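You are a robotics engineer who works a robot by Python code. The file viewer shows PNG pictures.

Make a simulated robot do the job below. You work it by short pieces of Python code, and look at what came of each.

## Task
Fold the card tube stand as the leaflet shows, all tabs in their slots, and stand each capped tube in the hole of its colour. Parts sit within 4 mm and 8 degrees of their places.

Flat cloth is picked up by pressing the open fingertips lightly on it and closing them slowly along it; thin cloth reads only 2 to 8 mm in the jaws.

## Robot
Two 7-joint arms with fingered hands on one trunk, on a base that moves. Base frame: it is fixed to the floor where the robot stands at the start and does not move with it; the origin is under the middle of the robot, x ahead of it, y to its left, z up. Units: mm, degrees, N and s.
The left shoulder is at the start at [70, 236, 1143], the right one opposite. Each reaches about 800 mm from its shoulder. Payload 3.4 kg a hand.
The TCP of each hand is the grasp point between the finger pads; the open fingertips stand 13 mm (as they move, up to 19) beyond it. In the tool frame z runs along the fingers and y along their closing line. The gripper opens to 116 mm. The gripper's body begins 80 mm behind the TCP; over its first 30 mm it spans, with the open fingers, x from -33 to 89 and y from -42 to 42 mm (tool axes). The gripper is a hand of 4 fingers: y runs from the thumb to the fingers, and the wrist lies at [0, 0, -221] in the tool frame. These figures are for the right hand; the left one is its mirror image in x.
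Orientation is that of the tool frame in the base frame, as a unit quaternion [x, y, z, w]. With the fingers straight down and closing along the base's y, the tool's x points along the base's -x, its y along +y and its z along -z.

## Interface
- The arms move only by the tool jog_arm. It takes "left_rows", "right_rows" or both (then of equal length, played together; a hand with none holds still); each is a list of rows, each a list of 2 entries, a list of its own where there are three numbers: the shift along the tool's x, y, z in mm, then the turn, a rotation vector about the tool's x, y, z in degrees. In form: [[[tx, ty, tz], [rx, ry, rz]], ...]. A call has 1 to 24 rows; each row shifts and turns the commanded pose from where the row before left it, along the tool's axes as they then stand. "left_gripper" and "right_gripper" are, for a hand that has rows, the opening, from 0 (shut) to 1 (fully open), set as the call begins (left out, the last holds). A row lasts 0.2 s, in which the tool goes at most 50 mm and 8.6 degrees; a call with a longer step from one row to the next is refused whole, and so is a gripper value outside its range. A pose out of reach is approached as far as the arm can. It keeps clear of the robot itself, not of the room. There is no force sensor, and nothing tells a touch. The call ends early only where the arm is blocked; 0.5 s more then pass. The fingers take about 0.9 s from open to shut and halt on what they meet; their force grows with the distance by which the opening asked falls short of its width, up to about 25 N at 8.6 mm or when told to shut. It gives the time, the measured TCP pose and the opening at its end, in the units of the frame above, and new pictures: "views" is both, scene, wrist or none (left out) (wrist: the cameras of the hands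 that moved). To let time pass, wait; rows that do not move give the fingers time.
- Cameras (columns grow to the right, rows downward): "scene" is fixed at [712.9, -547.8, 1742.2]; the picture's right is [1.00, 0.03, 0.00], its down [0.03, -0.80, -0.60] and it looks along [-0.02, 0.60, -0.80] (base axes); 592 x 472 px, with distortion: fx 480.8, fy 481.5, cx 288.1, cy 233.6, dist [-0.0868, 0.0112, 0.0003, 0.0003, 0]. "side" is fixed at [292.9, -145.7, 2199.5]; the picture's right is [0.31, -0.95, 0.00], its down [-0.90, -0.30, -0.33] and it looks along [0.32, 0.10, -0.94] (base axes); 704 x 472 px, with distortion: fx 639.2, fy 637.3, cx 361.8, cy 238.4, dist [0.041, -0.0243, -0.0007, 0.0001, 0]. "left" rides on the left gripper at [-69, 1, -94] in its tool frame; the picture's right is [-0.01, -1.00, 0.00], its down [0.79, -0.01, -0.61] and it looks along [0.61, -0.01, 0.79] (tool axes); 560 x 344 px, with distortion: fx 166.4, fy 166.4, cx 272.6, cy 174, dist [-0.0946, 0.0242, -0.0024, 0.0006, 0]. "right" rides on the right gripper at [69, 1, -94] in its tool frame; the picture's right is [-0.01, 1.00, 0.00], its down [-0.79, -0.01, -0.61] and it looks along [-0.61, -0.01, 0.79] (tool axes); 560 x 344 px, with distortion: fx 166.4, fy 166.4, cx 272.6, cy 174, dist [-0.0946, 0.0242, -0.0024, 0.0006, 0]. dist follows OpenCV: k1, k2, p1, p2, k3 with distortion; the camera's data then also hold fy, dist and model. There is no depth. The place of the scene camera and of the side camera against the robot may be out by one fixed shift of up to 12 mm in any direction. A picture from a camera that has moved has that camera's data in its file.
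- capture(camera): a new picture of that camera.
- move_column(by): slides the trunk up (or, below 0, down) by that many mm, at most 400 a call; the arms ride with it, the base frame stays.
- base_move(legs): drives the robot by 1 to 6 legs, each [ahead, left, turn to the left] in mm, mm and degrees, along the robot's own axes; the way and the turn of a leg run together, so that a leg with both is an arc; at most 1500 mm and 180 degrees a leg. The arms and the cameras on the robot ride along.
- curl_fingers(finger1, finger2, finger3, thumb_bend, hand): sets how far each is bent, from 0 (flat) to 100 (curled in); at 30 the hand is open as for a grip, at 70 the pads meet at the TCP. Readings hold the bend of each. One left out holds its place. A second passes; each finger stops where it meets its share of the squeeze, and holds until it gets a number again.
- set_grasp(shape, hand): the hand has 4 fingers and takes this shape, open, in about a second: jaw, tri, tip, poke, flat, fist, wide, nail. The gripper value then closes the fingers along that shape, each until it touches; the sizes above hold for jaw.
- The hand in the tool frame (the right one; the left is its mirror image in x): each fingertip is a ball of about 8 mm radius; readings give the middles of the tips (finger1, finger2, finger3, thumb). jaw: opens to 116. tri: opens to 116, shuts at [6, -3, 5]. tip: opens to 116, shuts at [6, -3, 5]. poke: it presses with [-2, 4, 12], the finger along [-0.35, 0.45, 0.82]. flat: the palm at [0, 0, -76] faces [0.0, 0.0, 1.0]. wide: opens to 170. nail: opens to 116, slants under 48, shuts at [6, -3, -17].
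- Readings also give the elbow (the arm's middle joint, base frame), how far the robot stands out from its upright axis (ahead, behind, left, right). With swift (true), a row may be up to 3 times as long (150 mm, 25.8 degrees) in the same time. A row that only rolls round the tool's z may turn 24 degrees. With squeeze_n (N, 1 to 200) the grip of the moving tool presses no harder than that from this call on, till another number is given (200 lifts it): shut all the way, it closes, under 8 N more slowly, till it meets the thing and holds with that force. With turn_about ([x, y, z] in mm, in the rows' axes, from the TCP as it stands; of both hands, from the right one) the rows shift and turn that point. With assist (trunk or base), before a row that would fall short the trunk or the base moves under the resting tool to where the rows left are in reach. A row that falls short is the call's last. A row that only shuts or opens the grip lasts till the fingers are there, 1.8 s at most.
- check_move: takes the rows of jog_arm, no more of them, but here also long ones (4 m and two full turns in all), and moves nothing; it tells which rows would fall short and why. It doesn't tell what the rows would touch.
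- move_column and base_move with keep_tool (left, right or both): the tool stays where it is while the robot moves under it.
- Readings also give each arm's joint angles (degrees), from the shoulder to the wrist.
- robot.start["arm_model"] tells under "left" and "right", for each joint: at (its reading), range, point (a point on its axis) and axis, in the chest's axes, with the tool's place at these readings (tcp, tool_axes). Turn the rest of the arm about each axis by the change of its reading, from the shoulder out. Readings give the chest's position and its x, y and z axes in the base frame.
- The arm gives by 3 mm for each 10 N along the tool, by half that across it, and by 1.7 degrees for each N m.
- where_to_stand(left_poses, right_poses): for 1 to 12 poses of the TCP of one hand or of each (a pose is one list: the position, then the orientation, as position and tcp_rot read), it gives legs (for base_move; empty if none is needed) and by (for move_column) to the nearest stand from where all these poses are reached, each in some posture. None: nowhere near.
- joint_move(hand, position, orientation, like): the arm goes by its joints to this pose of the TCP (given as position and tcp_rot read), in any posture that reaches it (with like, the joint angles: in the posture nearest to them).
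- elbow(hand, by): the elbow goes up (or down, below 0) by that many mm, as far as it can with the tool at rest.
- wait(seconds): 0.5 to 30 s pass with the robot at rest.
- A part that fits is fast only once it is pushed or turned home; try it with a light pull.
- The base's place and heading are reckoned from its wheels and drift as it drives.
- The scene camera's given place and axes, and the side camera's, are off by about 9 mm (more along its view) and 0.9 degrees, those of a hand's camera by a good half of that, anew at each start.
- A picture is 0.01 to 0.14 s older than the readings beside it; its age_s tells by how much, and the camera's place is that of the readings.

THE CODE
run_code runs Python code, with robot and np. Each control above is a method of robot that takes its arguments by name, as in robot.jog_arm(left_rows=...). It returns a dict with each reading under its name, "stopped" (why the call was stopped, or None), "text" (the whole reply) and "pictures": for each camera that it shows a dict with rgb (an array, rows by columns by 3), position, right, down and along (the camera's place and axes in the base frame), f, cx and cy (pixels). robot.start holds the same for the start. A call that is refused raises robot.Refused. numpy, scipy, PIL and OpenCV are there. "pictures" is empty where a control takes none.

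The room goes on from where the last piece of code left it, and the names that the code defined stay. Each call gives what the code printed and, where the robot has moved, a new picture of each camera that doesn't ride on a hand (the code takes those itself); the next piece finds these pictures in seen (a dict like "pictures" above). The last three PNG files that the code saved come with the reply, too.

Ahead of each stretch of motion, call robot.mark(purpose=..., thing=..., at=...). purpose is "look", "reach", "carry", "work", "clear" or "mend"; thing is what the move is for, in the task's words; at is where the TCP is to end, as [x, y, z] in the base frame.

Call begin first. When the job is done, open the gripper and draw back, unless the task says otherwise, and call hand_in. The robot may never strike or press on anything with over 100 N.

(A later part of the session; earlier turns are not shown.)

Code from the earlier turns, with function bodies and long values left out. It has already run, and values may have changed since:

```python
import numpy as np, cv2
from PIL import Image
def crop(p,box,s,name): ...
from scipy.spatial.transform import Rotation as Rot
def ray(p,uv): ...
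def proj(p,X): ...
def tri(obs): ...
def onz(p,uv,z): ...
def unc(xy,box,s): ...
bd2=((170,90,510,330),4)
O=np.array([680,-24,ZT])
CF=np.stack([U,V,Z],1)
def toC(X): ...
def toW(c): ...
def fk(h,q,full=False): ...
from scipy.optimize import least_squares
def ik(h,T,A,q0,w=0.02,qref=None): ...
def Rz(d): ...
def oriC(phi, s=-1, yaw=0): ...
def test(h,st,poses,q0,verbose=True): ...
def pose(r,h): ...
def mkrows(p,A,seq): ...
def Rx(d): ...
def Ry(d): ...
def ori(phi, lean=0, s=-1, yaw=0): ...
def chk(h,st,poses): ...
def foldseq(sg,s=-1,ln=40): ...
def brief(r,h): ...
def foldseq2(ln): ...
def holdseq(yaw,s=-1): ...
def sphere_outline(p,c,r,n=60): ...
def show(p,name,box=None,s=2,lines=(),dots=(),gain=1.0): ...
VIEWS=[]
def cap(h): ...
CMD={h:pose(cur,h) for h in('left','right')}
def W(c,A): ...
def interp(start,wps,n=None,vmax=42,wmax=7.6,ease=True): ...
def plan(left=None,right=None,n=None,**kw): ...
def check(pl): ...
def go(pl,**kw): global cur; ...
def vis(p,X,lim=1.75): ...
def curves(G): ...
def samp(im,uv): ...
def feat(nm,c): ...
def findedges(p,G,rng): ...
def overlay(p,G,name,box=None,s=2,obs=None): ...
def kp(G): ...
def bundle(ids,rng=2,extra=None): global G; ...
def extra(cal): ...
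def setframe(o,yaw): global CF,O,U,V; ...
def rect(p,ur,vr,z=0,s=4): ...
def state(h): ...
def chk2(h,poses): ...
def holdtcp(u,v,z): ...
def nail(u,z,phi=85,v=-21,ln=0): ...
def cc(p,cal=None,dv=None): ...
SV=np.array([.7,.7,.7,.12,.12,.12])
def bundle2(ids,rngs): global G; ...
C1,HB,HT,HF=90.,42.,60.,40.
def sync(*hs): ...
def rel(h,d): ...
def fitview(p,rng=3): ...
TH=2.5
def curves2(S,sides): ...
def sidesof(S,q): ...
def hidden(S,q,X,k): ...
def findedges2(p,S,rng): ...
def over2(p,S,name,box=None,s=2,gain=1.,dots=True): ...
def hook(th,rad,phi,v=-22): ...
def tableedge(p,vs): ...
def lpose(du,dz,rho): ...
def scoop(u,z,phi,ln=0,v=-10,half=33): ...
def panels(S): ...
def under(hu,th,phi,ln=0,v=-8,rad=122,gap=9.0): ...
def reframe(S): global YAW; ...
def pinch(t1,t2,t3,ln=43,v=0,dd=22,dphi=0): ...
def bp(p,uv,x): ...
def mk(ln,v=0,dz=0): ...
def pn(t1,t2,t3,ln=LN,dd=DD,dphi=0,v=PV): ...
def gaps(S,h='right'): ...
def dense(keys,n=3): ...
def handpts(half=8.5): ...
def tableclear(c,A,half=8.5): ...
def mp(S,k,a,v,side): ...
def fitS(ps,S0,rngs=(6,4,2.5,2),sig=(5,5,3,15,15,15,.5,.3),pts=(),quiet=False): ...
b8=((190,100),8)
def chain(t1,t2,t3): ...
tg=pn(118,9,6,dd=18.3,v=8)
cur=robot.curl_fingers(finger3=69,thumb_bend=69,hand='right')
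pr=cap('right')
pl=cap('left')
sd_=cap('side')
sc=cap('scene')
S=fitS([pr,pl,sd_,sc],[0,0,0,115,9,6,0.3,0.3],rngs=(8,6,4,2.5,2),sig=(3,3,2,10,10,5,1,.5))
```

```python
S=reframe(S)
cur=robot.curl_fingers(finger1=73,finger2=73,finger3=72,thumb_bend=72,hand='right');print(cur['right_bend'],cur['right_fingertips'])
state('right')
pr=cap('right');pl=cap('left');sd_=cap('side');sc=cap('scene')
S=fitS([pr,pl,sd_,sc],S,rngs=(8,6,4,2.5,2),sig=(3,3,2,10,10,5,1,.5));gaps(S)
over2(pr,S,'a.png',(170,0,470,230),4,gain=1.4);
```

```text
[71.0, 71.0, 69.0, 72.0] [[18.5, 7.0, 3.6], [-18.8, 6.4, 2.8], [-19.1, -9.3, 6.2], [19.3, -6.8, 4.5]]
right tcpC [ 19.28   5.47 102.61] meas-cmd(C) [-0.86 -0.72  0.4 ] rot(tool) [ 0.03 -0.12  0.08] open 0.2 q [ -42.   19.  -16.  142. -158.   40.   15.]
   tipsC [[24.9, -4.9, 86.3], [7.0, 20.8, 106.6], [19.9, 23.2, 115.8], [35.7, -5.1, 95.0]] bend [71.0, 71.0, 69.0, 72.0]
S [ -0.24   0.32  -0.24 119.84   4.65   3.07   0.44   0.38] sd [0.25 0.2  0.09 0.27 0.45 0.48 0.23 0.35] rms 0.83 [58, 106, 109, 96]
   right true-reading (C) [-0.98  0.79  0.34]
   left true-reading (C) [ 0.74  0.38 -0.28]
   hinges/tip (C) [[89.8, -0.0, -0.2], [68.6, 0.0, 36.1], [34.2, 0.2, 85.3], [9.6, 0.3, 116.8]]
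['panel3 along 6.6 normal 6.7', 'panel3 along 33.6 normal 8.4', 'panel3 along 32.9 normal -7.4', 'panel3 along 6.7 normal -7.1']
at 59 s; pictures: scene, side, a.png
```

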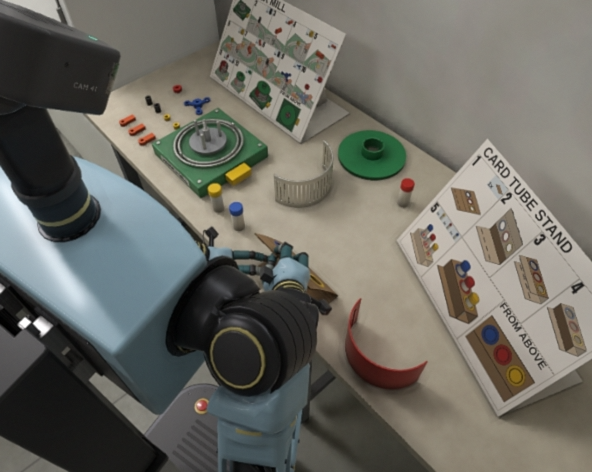

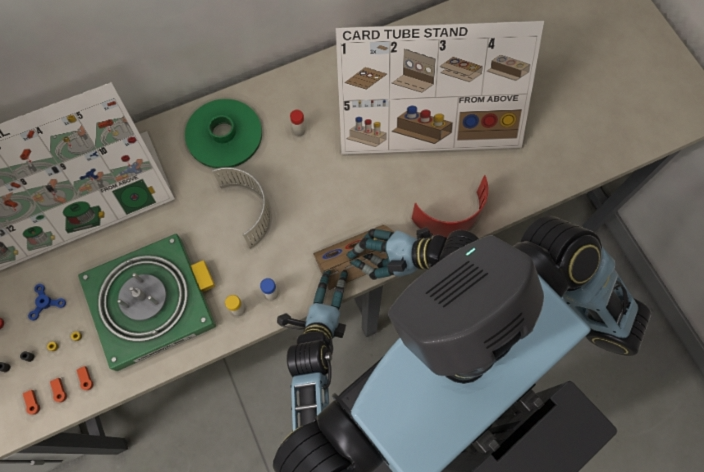

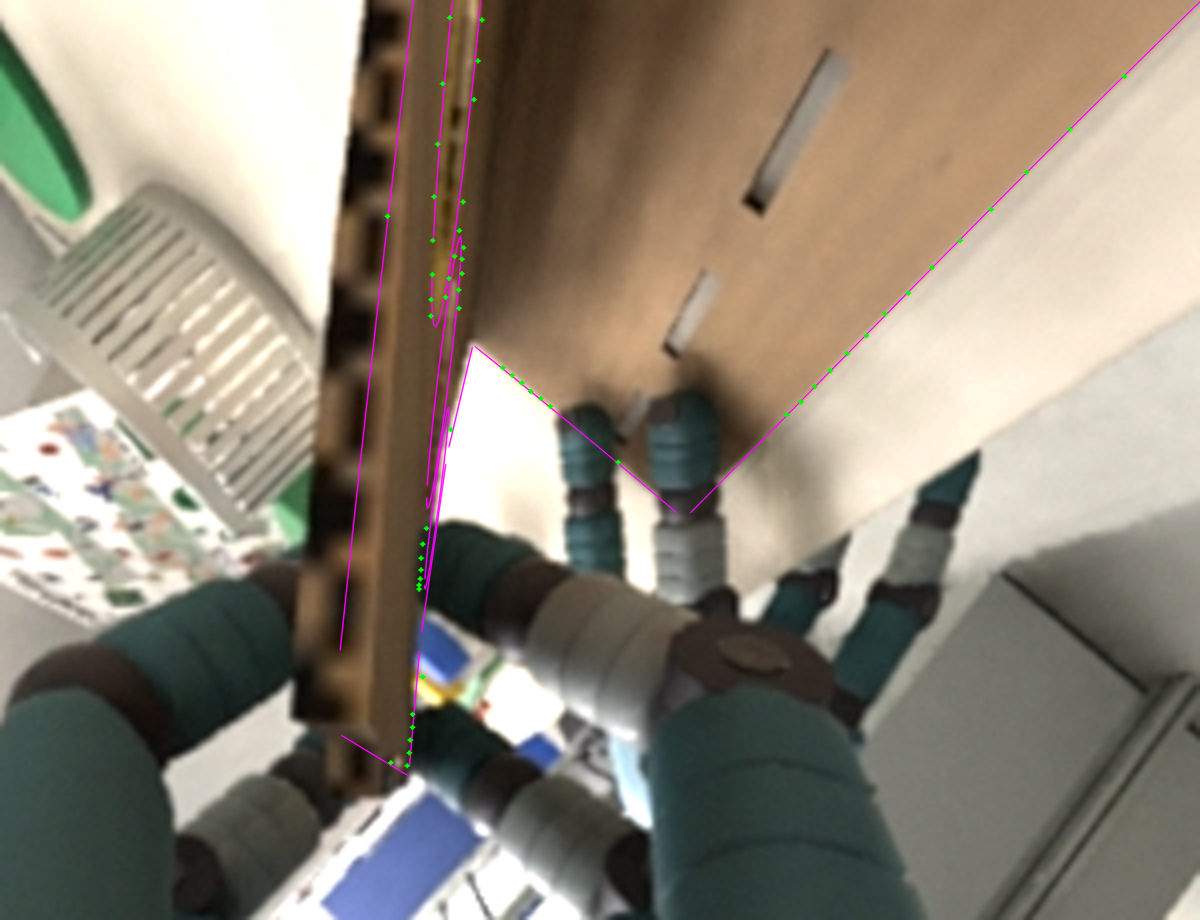

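```python
def wallT(a):
    p1,p2,p3,p4,d=chain(*a);x=d[2];y=np.array([0,1.,0]);return p3,np.stack([x,y,np.cross(x,y)],1)
def setgrip(a):
    global GP,GR
    p,Rw=wallT(a);t,A=CMD['right'];GP=Rw.T@(toC(t)-p);GR=Rw.T@CF.T@A;print('grip',GP,np.degrees(Rot.from_matrix(GR@(wallT((90,0,0))[1].T@ori(90,-46)).T).as_rotvec()))
def hp(*a):
    p,Rw=wallT(a);return p+Rw@GP,Rw@GR
S=reframe(S);sync('right');a0=(S[3]+S[6],S[4],S[5]);setgrip(a0)
KB=[a0,(108,7,6),(98,14,8),(89,34,8),(79,60,6),(67,84,5),(57,101,4)]
for a in KB: print(a,hp(*a)[0],tableclear(*hp(*a)))
print(chk2('right',[hp(*a) for a in KB[1:]]))
```

```text
grip [23.12  5.23  0.94] [-0.65 -5.47  0.7 ]
(np.float64(120.27989444272434), np.float64(4.646710647411949), np.float64(3.0671490184738084)) [ 19.5    5.23 102.61] (np.float64(69.8), 4)
(108, 7, 6) [ 38.95   5.23 113.16] (np.float64(85.4), 4)
(98, 14, 8) [ 49.3    5.23 116.28] (np.float64(89.2), 4)
(89, 34, 8) [ 42.18   5.23 108.65] (np.float64(73.8), 4)
(79, 60, 6) [33.25  5.23 92.59] (np.float64(49.1), 4)
(67, 84, 5) [32.43  5.23 75.8 ] (np.float64(26.8), 4)
(57, 101, 4) [34.96  5.23 63.45] (np.float64(12.0), 4)
ok
at 59 s; pictures: scene, side
```

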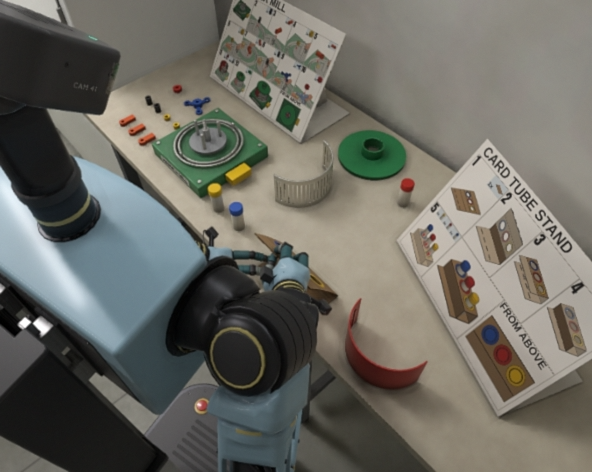

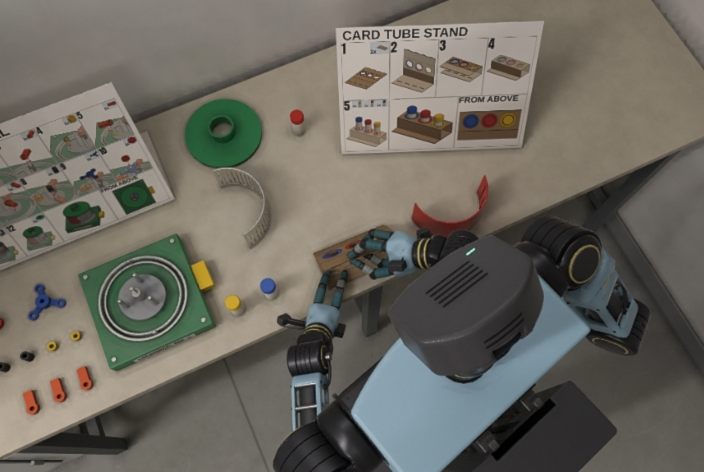

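```python
robot.mark(purpose='work',thing='card: fold the top over (step 3)',at=toW(hp(*KB[-1])[0]).tolist())
go(plan(right=[W(*hp(*a)) for a in dense(KB,4)[1:]],vmax=7,wmax=4));state('left');print(cur['right_fingertips'],toC(cur['right_elbow']))
pr=cap('right');pl=cap('left');sd_=cap('side');sc=cap('scene')
S=fitS([pr,pl,sd_,sc],[0,0,0,57,101,4,.2,.3],rngs=(14,10,8,6,4,2.5,2),sig=(4,3,2,10,10,8,1,.5));gaps(S)
over2(pr,S,'a.png',gain=1.3);over2(pl,S,'b.png',gain=1.3);
```

```text
right tcpC [32.46  6.35 62.71] meas-cmd(C) [-2.5   1.12 -0.75] rot(tool) [-0.6  -0.09  0.01] open 0.2 q [ -40.   24.  -24.  119. -151.   -8.  -18.]
   tipsC [[46.3, -4.3, 52.7], [19.3, 21.2, 58.8], [24.3, 22.3, 74.0], [49.7, -2.8, 64.9]] bend [71.0, 71.0, 70.0, 70.0]
left tcpC [-12.78  85.63 -38.79] meas-cmd(C) [-3.18 -0.95  2.8 ] rot(tool) [ 1.05 -0.22 -0.18] open 115.3 q [ -22.   20.  -31.  114. -157.   42.  -26.]
   tipsC [[-35.3, 126.3, -90.2], [-58.1, 95.7, -89.1], [15.1, 41.0, 4.8], [37.8, 71.8, 4.6]] bend [30.0, 30.0, 30.0, 31.0]
[[18.7, 6.6, 3.4], [-18.9, 6.8, 2.2], [-18.7, -9.1, 4.0], [18.0, -6.0, 5.0]] [-299.94 -367.65  211.21]
S [ 2.5  -0.89  1.06 66.46 93.47  2.53  0.41  0.68] sd [0.21 0.15 0.09 0.3  0.27 0.24 0.18 0.3 ] rms 0.75 [77, 132, 194, 177]
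   right true-reading (C) [-0.25  1.02  0.62]
   left true-reading (C) [ 0.67 -0.68 -1.03]
   hinges/tip (C) [[92.5, 0.8, 0.1], [109.0, 1.1, 38.7], [52.5, 0.0, 58.9], [14.3, -0.7, 70.7]]
['panel3 along 4.2 normal 7.7', 'panel3 along 31.3 normal 9.7', 'panel3 along 31.0 normal -6.2', 'panel3 along 4.5 normal -4.9']
at 63 s; pictures: scene, side, a.png, b.png
```

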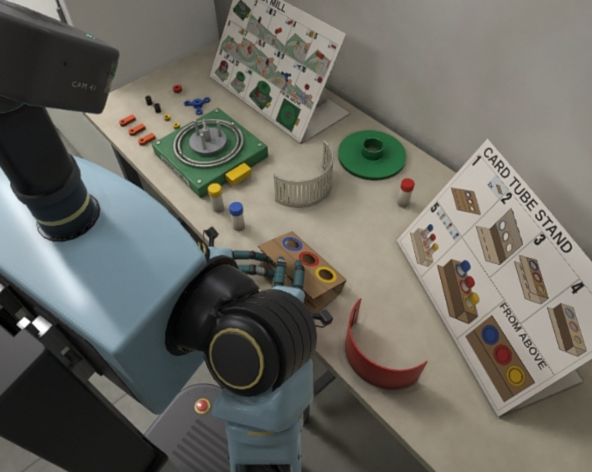

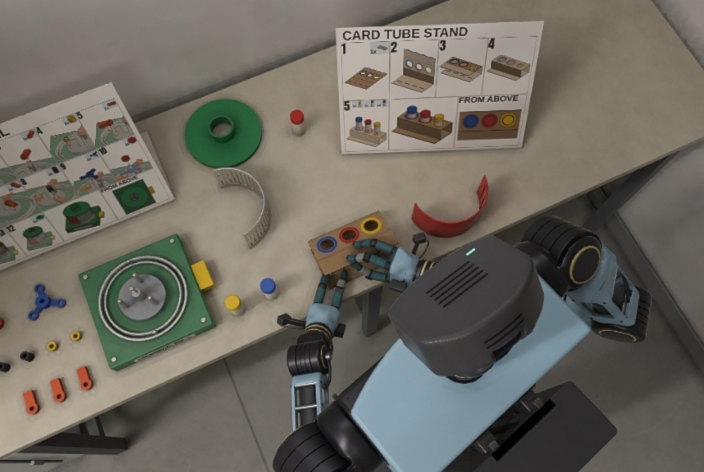

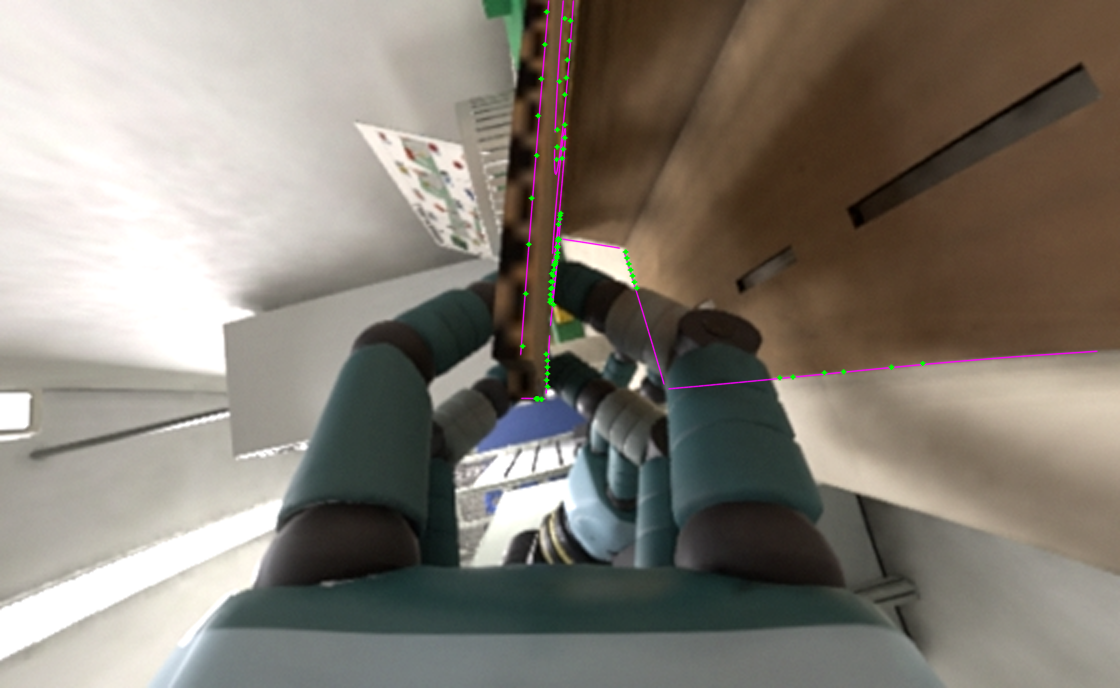

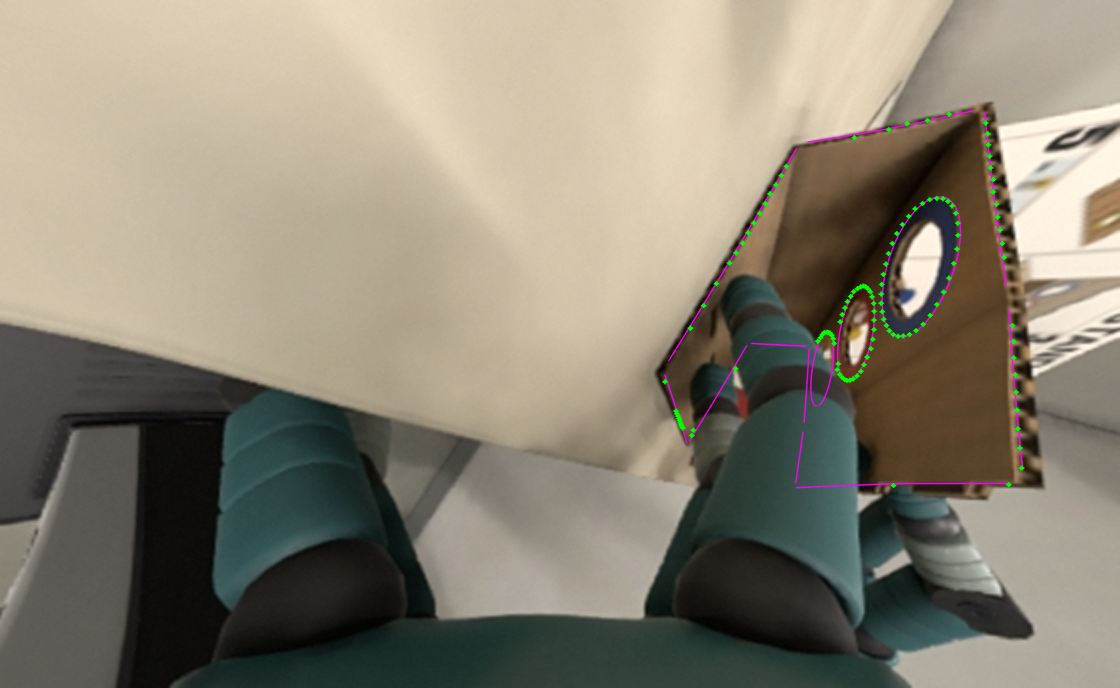

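```python
S=reframe(S);sync('right');a0=(S[3]+S[6],S[4],S[5]);setgrip(a0)
def hp(t1,t2,t3,slip=0):
    p,Rw=wallT((t1,t2,t3));return p+Rw@(GP+[slip,0,0]),Rw@GR
KC=[(*a0,0),(66,80,24,0),(64,63,50,0),(61,50,74,1.7),(57,39,96,4)]
for a in KC: c,A=hp(*a);print(np.round(a),c,tableclear(c,A),'cam',c+A@[89,0,-94],'wrist',c+A@[0,0,-221])
print(chk2('right',[hp(*a) for a in KC[1:]]))
print('red arc',[toC(onz(cc(VIEWS[2]),unc(q,*bd2),O[2]-TH)) for q in((968,515),(1000,555),(1050,582),(1100,590))])
```

```text
grip [20.32  6.69  1.67] [-0.49 -4.19  1.65]
[67. 93.  3.  0.] [30.09  6.69 62.71] (np.float64(11.7), 4) cam [  24.97 -122.65   62.89] wrist [-124.22 -147.75   97.  ]
[66 80 24  0] [37.04  6.69 73.3 ] (np.float64(19.8), 4) cam [  31.94 -122.65   72.85] wrist [-120.33 -147.75   88.14]
[64 63 50  0] [51.93  6.69 84.56] (np.float64(28.9), 6) cam [  46.91 -122.65   83.49] wrist [-106.09 -147.75   80.11]
[61. 50. 74.  2.] [67.07  6.69 88.67] (np.float64(25.1), 18) cam [  62.26 -122.65   86.91] wrist [ -88.78 -147.75   62.27]
[57 39 96  4] [83.16  6.69 87.71] (np.float64(-3.2), 18) cam [  78.6  -122.65   85.37] wrist [ -68.31 -147.75   42.51]
ok
red arc [array([  72.05, -152.35,   -2.5 ]), array([  42.92, -157.99,   -2.5 ]), array([  16.79, -176.18,   -2.5 ]), array([   0.87, -199.39,   -2.5 ])]
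at 63 s; pictures: scene, side
```

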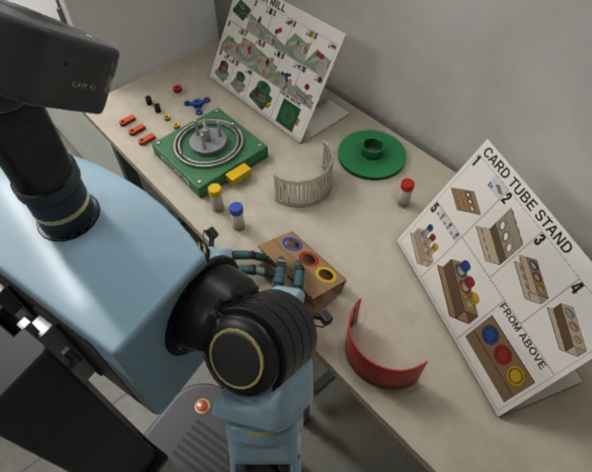

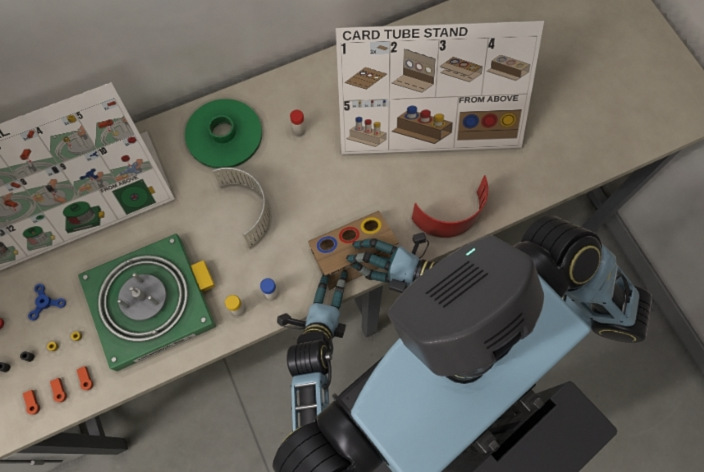

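```python
KC=[(*a0,0),(66,80,24,0),(65,62,50,0),(63,47,73,1.7),(62,35,92,4)]
for a in KC[-2:]: c,A=hp(*a);print(np.round(a),c,tableclear(c,A))
robot.mark(purpose='work',thing='card: crease the front wall (step 4)',at=toW(hp(*KC[-1])[0]).tolist())
Rs=interp(CMD['right'],[W(*hp(*a)) for a in dense(KC,4)[1:]],vmax=5,wmax=3)
Ls=[rel('left',(0,0,-min(1.5,.5*(i+1)))) for i in range(len(Rs))]
go({'left':Ls,'right':Rs});print(cur['right_fingertips'],toC(cur['right_elbow']))
pr=cap('right');pl=cap('left');sd_=cap('side');sc=cap('scene')
S=fitS([pr,pl,sd_,sc],[0,0,0,62,38,88,.5,.3],rngs=(14,10,8,6,4,2.5,2),sig=(4,3,2,10,10,10,2,.5));gaps(S)
over2(pr,S,'a.png',gain=1.3);over2(pl,S,'b.png',gain=1.3);
```

```text
[63. 47. 73.  2.] [66.65  6.69 90.48] (np.float64(31.0), 6)
[62 35 92  4] [78.65  6.69 90.68] (np.float64(9.5), 18)
left tcpC [-12.31  86.55 -39.19] meas-cmd(C) [-1.83 -1.14  3.9 ] rot(tool) [ 1.42 -0.37 -0.13] open 115.5 q [ -22.   20.  -31.  114. -157.   42.  -26.]
   tipsC [[-33.8, 127.5, -90.8], [-57.2, 97.3, -89.9], [14.8, 42.1, 5.3], [37.4, 71.8, 5.4]] bend [30.0, 30.0, 30.0, 30.0]
right tcpC [79.78  5.29 91.11] meas-cmd(C) [ 1.13 -1.4   0.43] rot(tool) [0.04 0.53 0.3 ] open 0.3 q [ -20.   34.  -38.  105. -142.  -35.  -32.]
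   tipsC [[97.5, -6.5, 85.2], [68.4, 19.6, 83.3], [68.3, 22.7, 101.0], [94.2, -6.0, 100.7]] bend [70.0, 72.0, 67.0, 70.0]
[[19.6, 9.6, 3.3], [-19.2, 5.2, 0.6], [-18.9, -12.0, 5.7], [19.3, -6.2, 3.9]] [-222.91 -375.44  190.71]
S [ 1.53 -1.76  1.72 54.42 45.62 78.85 -0.09  0.82] sd [0.25 0.21 0.11 0.36 0.4  0.27 0.18 0.33] rms 0.69 [79, 134, 81, 64]
   right true-reading (C) [-1.32  0.11  2.05]
   left true-reading (C) [-0.16  0.31 -1.69]
   hinges/tip (C) [[91.5, 0.9, -0.6], [116.0, 1.7, 33.5], [105.6, 1.4, 92.6], [65.6, 0.2, 93.5]]
['panel3 along 8.2 normal 7.6', 'panel3 along 36.4 normal 10.1', 'panel3 along 36.8 normal -7.6', 'panel3 along 11.8 normal -7.8']
at 66 s; pictures: scene, side, a.png, b.png
```

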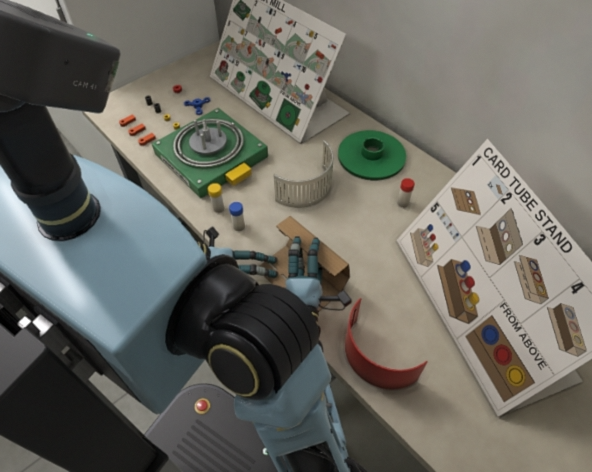

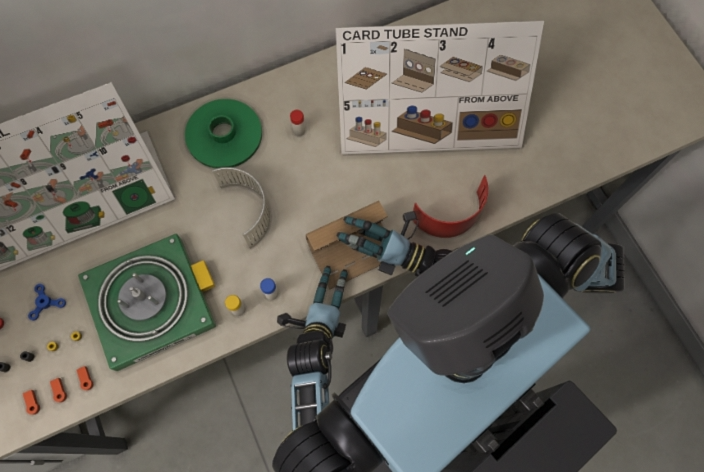

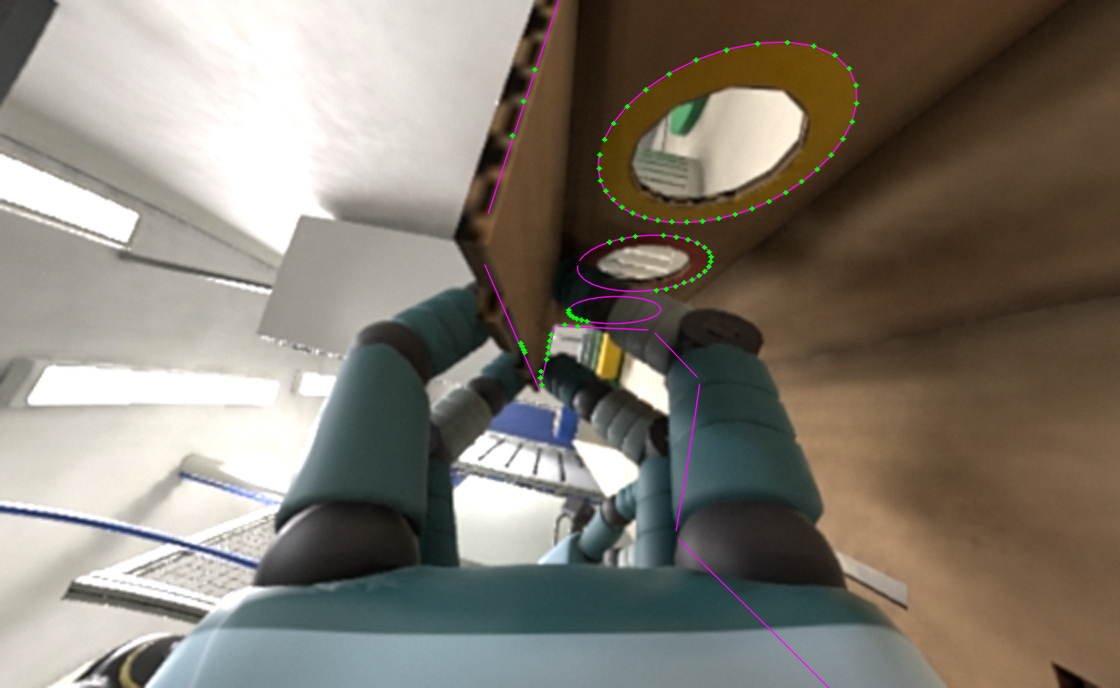

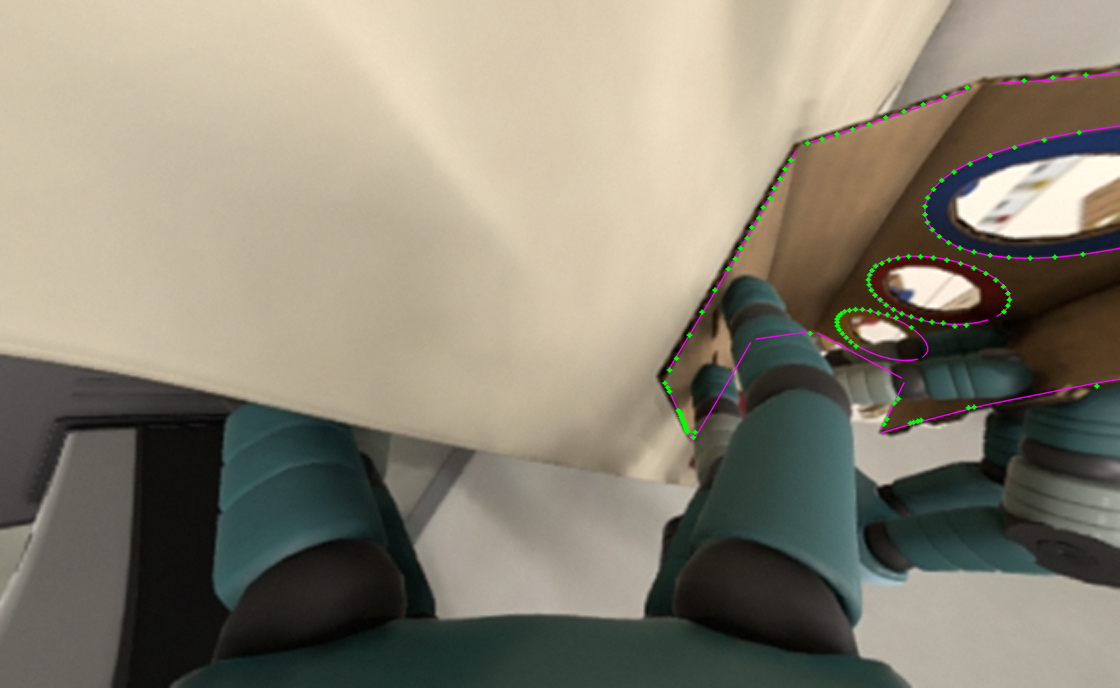

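```python
S=reframe(S)
cur=robot.curl_fingers(finger2=66,hand='right')
cur=robot.curl_fingers(finger3=74,hand='right');print(cur['right_bend'],cur['right_fingertips'])
pr=cap('right');pl=cap('left');sd_=cap('side');sc=cap('scene')
S=fitS([pr,pl,sd_,sc],[0,0,0,57,42,90,0,.5],rngs=(14,10,8,6,4,2.5,2),sig=(4,3,2,10,10,10,2,.5));gaps(S)
over2(pr,S,'a.png',gain=1.3);over2(pl,S,'b.png',gain=1.3);
```

```text
[70.0, 66.0, 69.0, 70.0] [[19.6, 9.6, 3.3], [-19.6, 13.1, 3.7], [-18.7, -10.5, 5.0], [20.3, -6.1, 4.7]]
S [-0.18 -0.1  -0.1  55.07 44.12 81.92 -0.19  0.89] sd [0.25 0.2  0.1  0.35 0.4  0.26 0.17 0.32] rms 0.66 [77, 139, 82, 66]
   right true-reading (C) [-1.27  0.08  2.03]
   left true-reading (C) [ 0.05  0.08 -1.82]
   hinges/tip (C) [[89.8, -0.3, -0.7], [114.0, -0.3, 33.7], [104.6, -0.3, 93.0], [64.6, -0.2, 92.3]]
['panel3 along 8.5 normal 7.1', 'panel3 along 33.3 normal 15.9', 'panel3 along 36.8 normal -7.5', 'panel3 along 10.4 normal -8.6']
at 69 s; pictures: scene, side, a.png, b.png
```

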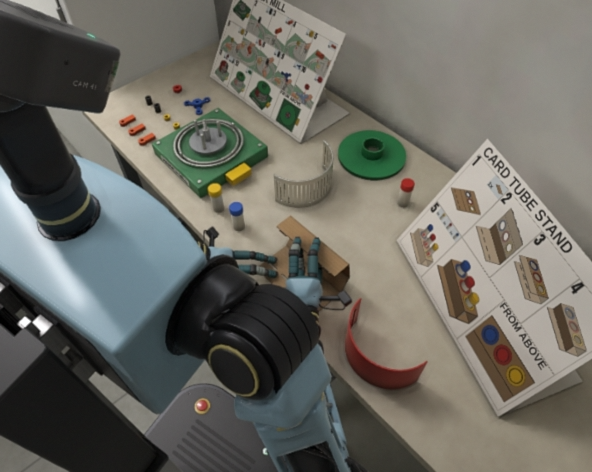

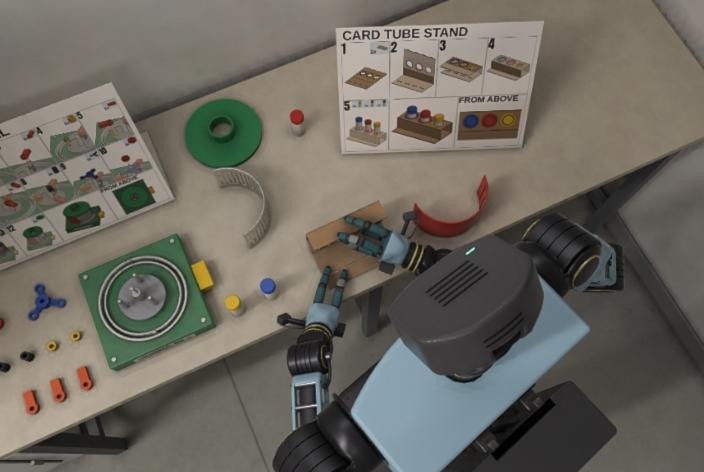

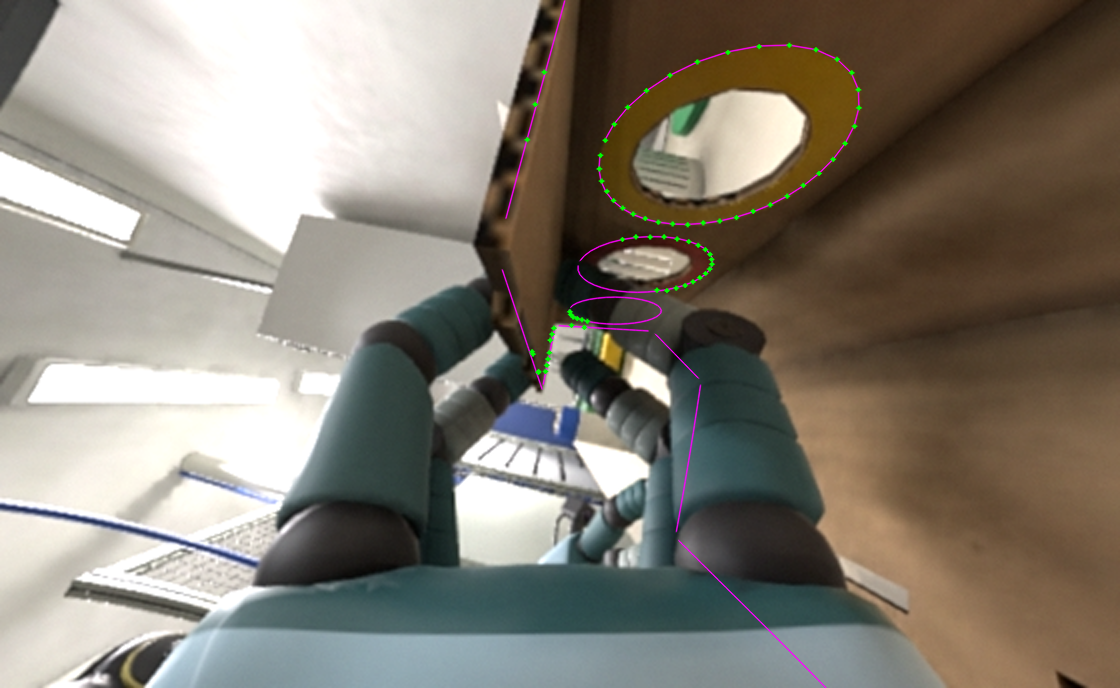

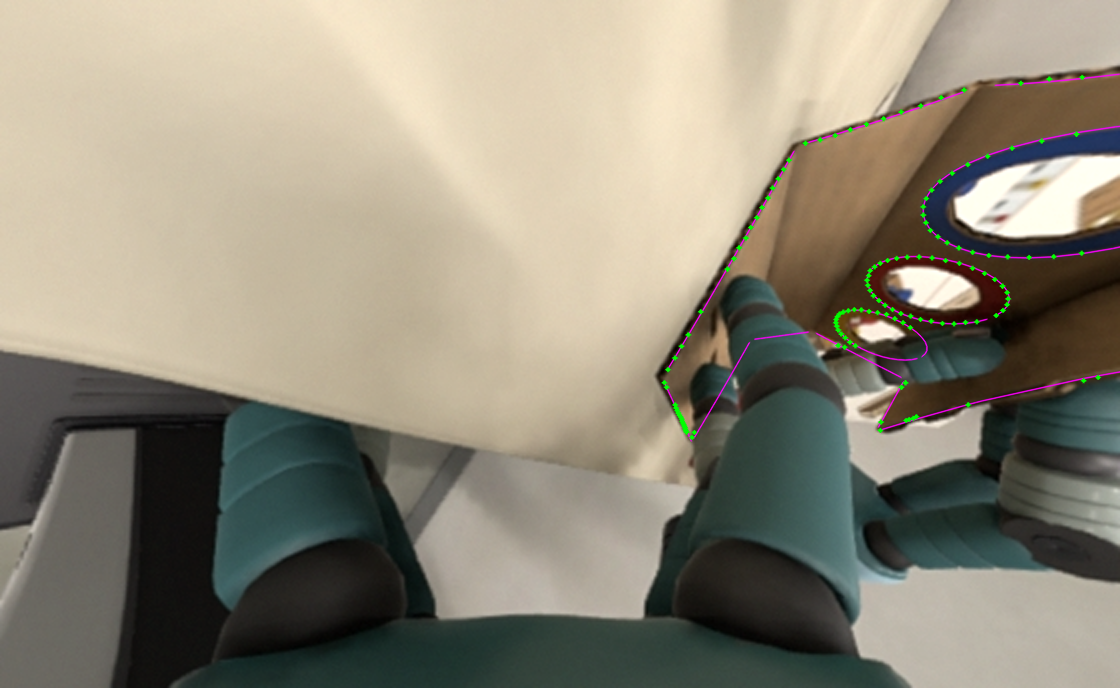

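```python
S=reframe(S);sync('right');a0=(S[3]+S[6],S[4],S[5]);setgrip(a0)
KD=[a0,(64,50,64),(72,54,46)]
c,A=hp(*KD[-1]);d=chain(*KD[-1])[4][2]
out=[(c+d*20+[0,-5,3],A),(c+d*50+[0,-12,10],ori(172,-46))]
print([tableclear(*hp(*a)) for a in KD],[tableclear(*o,22) for o in out],out[-1][0],chk2('right',[hp(*a) for a in KD[1:]]+out))
robot.mark(purpose='clear',thing='card: let the creased front wall go',at=toW(out[-1][0]).tolist())
go(plan(right=[W(*hp(*a)) for a in dense(KD,3)[1:]],vmax=10,wmax=4))
go({'right':[CMD['right']]+interp(CMD['right'],[W(*o) for o in out],vmax=14)},right_gripper=0.22)
pr=cap('right');pl=cap('left');sd_=cap('side');sc=cap('scene')
S=fitS([pr,pl,sd_,sc],[0,0,0,72,54,46,0,.5],rngs=(20,14,10,8,6,4,2.5,2),sig=(4,3,2,15,15,15,2,.5));gaps(S)
over2(pr,S,'a.png',gain=1.3);over2(pl,S,'b.png',gain=1.3);
```

```text
grip [25.83  4.75  1.09] [ -0.7  -12.22   3.65]
[(np.float64(9.4), 18), (np.float64(27.9), 16), (np.float64(32.8), 6)] [(np.float64(31.2), 6), (np.float64(47.4), 4)] [ -7.53  -7.25 107.46] ok
right tcpC [41.78  5.06 87.41] meas-cmd(C) [-0.2   0.32 -3.09] rot(tool) [-0.05  0.03  0.1 ] open 0.2 q [ -30.   34.  -35.  114. -137.  -28.  -36.]
   tipsC [[58.2, -6.1, 80.4], [32.3, 22.1, 73.7], [30.0, 20.6, 90.5], [56.8, -5.6, 94.1]] bend [70.0, 66.0, 72.0, 71.0]
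right tcpC [ -7.18  -6.75 104.51] meas-cmd(C) [ 0.35  0.5  -2.95] rot(tool) [ 0.18 -0.33 -0.43] open 25.4 q [ -44.   38.  -29.  128. -129.  -18.  -40.]
   tipsC [[7.0, -16.5, 82.1], [-20.6, 8.6, 84.4], [-14.4, 10.0, 127.0], [11.9, -15.1, 123.1]] bend [61.0, 61.0, 61.0, 61.0]
S [-0.22  0.21 -0.02 69.98 48.38 42.11  0.23  0.79] sd [0.21 0.16 0.08 0.27 0.34 0.34 0.18 0.32] rms 0.66 [135, 179, 181, 123]
   right true-reading (C) [0.57 0.27 0.82]
   left true-reading (C) [-0.26  0.44 -1.49]
   hinges/tip (C) [[89.8, 0.2, -0.1], [104.0, 0.2, 39.4], [75.3, 0.2, 92.1], [37.5, 0.2, 105.3]]
['panel3 along 61.2 normal 32.0', 'panel3 along 88.0 normal 39.0', 'panel3 along 96.2 normal -3.3', 'panel3 along 70.1 normal -8.3']
at 73 s; pictures: scene, side, a.png, b.png
```

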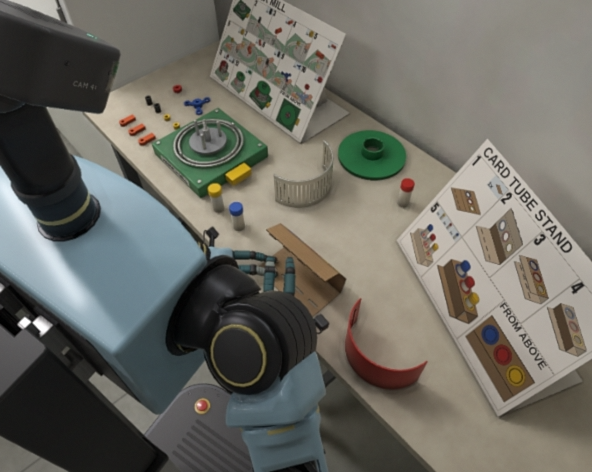

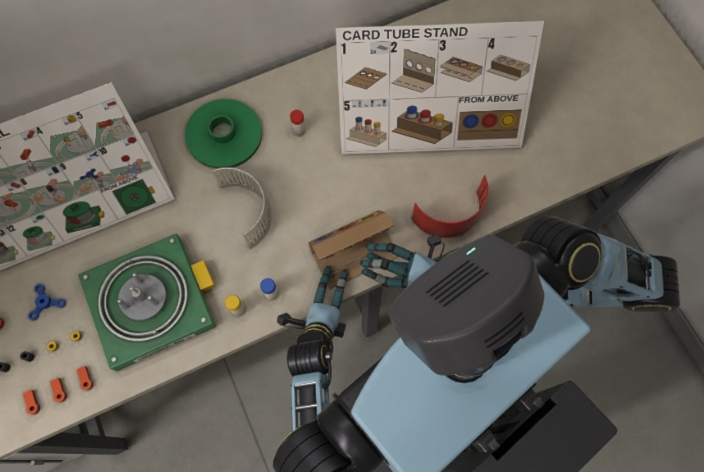

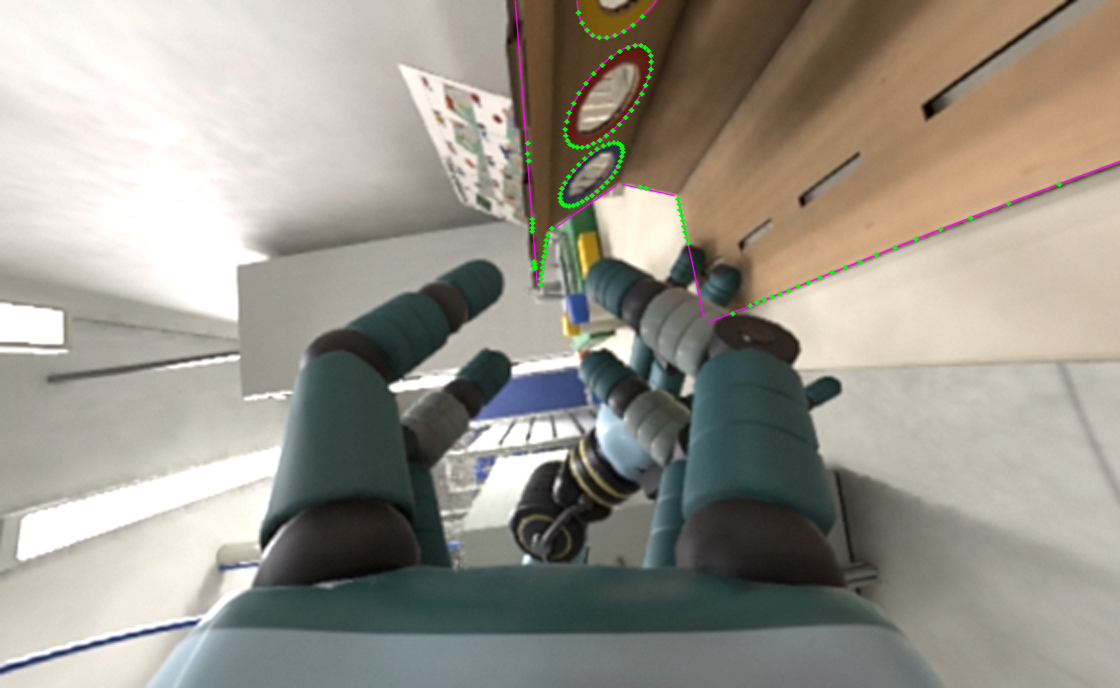

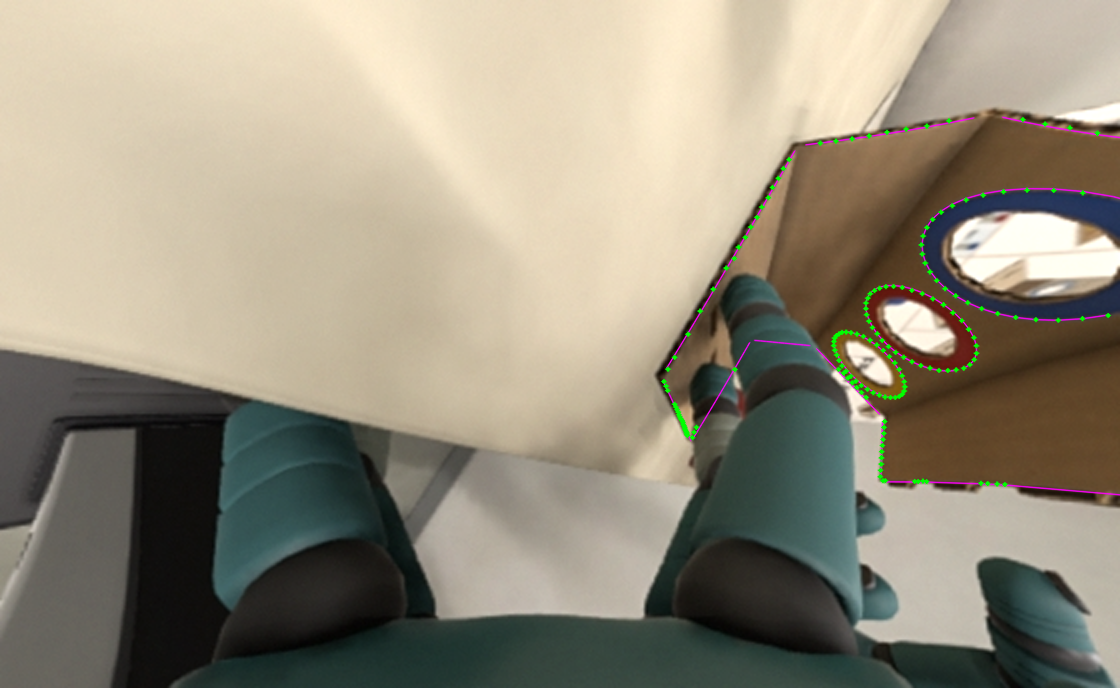

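```python
S=reframe(S);sync('right')
from scipy.optimize import fsolve
REST=np.array([70,48.4,42.1]);MX=np.array([120,93.5,82.])
def Mom(th): # in "degrees of spring", softer beyond the earlier maximum
    return np.where(th<MX,th-REST,MX-REST+.25*(th-MX))
def cr(r,F): return r[0]*F[2]-r[2]*F[0]
def eq(Fn,rho,d,x0):
    def f(th):
        p1,p2,p3,p4,D=chain(*th);dd=D[2];n=np.array([-dd[2],0,dd[0]]);c=p3+d*dd-n*1.25;F=Fn*(n-rho*dd)
        return Mom(th)-np.array([cr(c-p,F) for p in(p1,p2,p3)])
    th=fsolve(f,x0);p1,p2,p3,p4,D=chain(*th);dd=D[2];n=np.array([-dd[2],0,dd[0]])
    return th,p3+d*dd-8.75*n,p4+2.5*dd,Fn*(n-rho*dd)
for rho in(0,.2,.4,.6):
    th=REST.copy();print('rho',rho)
    for Fn in(0,.1,.2,.3,.45,.6,.8,1.,1.2,1.4):
        th,N,tip,F=eq(Fn,rho,34,th)
        print('  ',Fn,th.round(),'N',N[[0,2]].round(),'tip',tip[[0,2]].round(),'F',F[[0,2]])
        if tip[2]<-3: break
```

```text
rho 0
   0 [70. 48. 42.] N [ 47. 111.] tip [ 36. 106.] F [-0. -0.]
   0.1 [77. 56. 46.] N [25. 94.] tip [16. 86.] F [-0.  -0.1]
   0.2 [82. 63. 49.] N [12. 76.] tip [ 6. 66.] F [ 0.05 -0.19]
   0.3 [85. 70. 52.] N [ 6. 60.] tip [ 2. 49.] F [ 0.13 -0.27]
   0.45 [86. 78. 57.] N [ 4. 41.] tip [ 3. 29.] F [ 0.3  -0.33]
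   0.6 [86. 85. 62.] N [ 7. 28.] tip [ 9. 16.] F [ 0.48 -0.36]
   0.8 [82. 93. 69.] N [13. 20.] tip [17.  8.] F [ 0.72 -0.35]
   1.0 [ 76. 107.  76.] N [25.  5.] tip [32. -5.] F [ 0.98 -0.19]
rho 0.2
   0 [70. 48. 42.] N [ 47. 111.] tip [ 36. 106.] F [-0. -0.]
   0.1 [75. 55. 45.] N [29. 97.] tip [20. 89.] F [ 0.01 -0.1 ]
   0.2 [78. 61. 49.] N [18. 83.] tip [11. 73.] F [ 0.07 -0.19]
   0.3 [80. 67. 52.] N [12. 71.] tip [ 7. 60.] F [ 0.15 -0.26]
   0.45 [80. 74. 57.] N [10. 58.] tip [ 7. 46.] F [ 0.31 -0.34]
   0.6 [78. 79. 62.] N [12. 50.] tip [11. 37.] F [ 0.47 -0.39]
   0.8 [72. 84. 69.] N [18. 46.] tip [18. 34.] F [ 0.68 -0.45]
   1.0 [64. 85. 76.] N [26. 50.] tip [27. 38.] F [ 0.85 -0.56]
   1.2 [52. 82. 84.] N [42. 62.] tip [41. 50.] F [ 0.93 -0.8 ]
   1.4 [ 12.  49. 111.] N [128.  74.] tip [118.  66.] F [ 0.09 -1.42]
rho 0.4
   0 [70. 48. 42.] N [ 47. 111.] tip [ 36. 106.] F [ 0. -0.]
   0.1 [73. 54. 45.] N [ 32. 100.] tip [23. 92.] F [ 0.03 -0.1 ]
   0.2 [75. 59. 49.] N [24. 90.] tip [16. 80.] F [ 0.09 -0.19]
   0.3 [75. 64. 52.] N [20. 81.] tip [14. 71.] F [ 0.18 -0.27]
   0.45 [73. 69. 57.] N [20. 73.] tip [14. 62.] F [ 0.32 -0.36]
   0.6 [69. 73. 62.] N [23. 70.] tip [19. 59.] F [ 0.46 -0.45]
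   0.8 [61. 75. 69.] N [33. 72.] tip [29. 60.] F [ 0.62 -0.59]
   1.0 [50. 74. 76.] N [48. 78.] tip [43. 67.] F [ 0.71 -0.81]
   1.2 [36. 69. 83.] N [74. 86.] tip [67. 76.] F [ 0.64 -1.12]
   1.4 [ -5.  35. 110.] N [163.  54.] tip [151.  53.] F [-0.47 -1.43]
rho 0.6
   0 [70. 48. 42.] N [ 47. 111.] tip [ 36. 106.] F [ 0. -0.]
   0.1 [72. 53. 45.] N [ 36. 103.] tip [27. 95.] F [ 0.04 -0.11]
   0.2 [72. 58. 49.] N [31. 96.] tip [22. 87.] F [ 0.11 -0.2 ]
   0.3 [71. 61. 52.] N [30. 91.] tip [22. 81.] F [ 0.2  -0.29]
   0.45 [67. 64. 57.] N [33. 87.] tip [25. 77.] F [ 0.33 -0.41]
   0.6 [60. 66. 62.] N [40. 88.] tip [33. 78.] F [ 0.44 -0.54]
   0.8 [49. 66. 69.] N [58. 92.] tip [50. 83.] F [ 0.53 -0.77]
   1.0 [36. 62. 75.] N [83. 96.] tip [74. 89.] F [ 0.47 -1.07]
   1.2 [20. 56. 82.] N [117.  93.] tip [106.  88.] F [ 0.2  -1.39]
   1.4 [-22.  20. 109.] N [187.  16.] tip [177.  22.] F [-1.1 -1.2]
at 73 s; pictures: none, as the robot has not moved
```

```python
HALF=54.
def strad(u,z,phi,half=HALF,v=0,ln=0):   # pose from the middle of the near fingertips
    A=ori(phi,-ln);return np.array([u,v,z])-A@np.array([0,half,4.8]),A
def cardclear(c,A,S,half):
    Pp,r=handpts(half);X=toW([0,0,0])+(c+Pp@A.T)@CF.T;best=(1e9,)
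    for k,(o,d,n,v,L) in enumerate(panels(S)):
        Y=X-o;a=Y@d;dist=np.sqrt((a-np.clip(a,0,L+2.5*(k==3)))**2+(Y@n)**2+np.maximum(abs(Y@v)-85,0)**2)-r-1.25
        if dist.min()<best[0]: best=(round(float(dist.min()),1),k,int(dist.argmin()))
    return best
p1,p2,p3,p4,D=chain(*(S[3:6]+[S[6],0,0]));N0=p3+37.5*D[2]-8.75*np.array([-D[2][2],0,D[2][0]]);print(N0)
PA=[(43,112,46),(26,96,52),(14.5,80,58),(9.5,63,64),(9,51,68)]
for name,wp in (('a',[((0,-7,135),ori(150,-48)),((35,-5,165),ori(120,-46)),((80,0,165),ori(88,-30)),((100,0,125),ori(58,-8)),strad(50,122,46)]),
                ('b',[((-5,0,135),ori(155,-52)),((40,10,160),ori(120,-52)),((85,5,160),ori(85,-34)),((100,0,125),ori(58,-10)),strad(50,122,46)])):
    seq=interp(CMD['right'],[W(*w) for w in wp])
    print(name,len(seq),[cardclear(toC(t),CF.T@A,S,HALF)[0] for t,A in seq])
    for dz in(0,60): print(dz,chk2('right',[(np.array(c)-[0,0,dz],A) for c,A in wp+[strad(*a) for a in PA]+[strad(12,15,86,46),strad(21,11,90,40)]]))
```

```text
[ 43.01   0.   112.36]
a 20 [44.4, 47.5, 46.2, 42.6, 37.5, 33.8, 32.3, 32.3, 31.0, 31.1, 32.8, 36.3, 37.8, 36.1, 34.8, 34.1, 34.0, 28.8, 16.5, 10.4]
0 2, 3, 4, 5, 6, 7, 8, 9:joint 4 at its e
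60 ok
b 20 [45.7, 43.4, 41.9, 37.8, 34.3, 29.6, 26.5, 25.0, 24.0, 24.5, 26.8, 30.9, 34.6, 33.6, 33.1, 32.9, 33.4, 27.4, 16.1, 10.4]
0 2, 3, 4:joint 4 at its e
60 ok
at 73 s; pictures: scene, side
```

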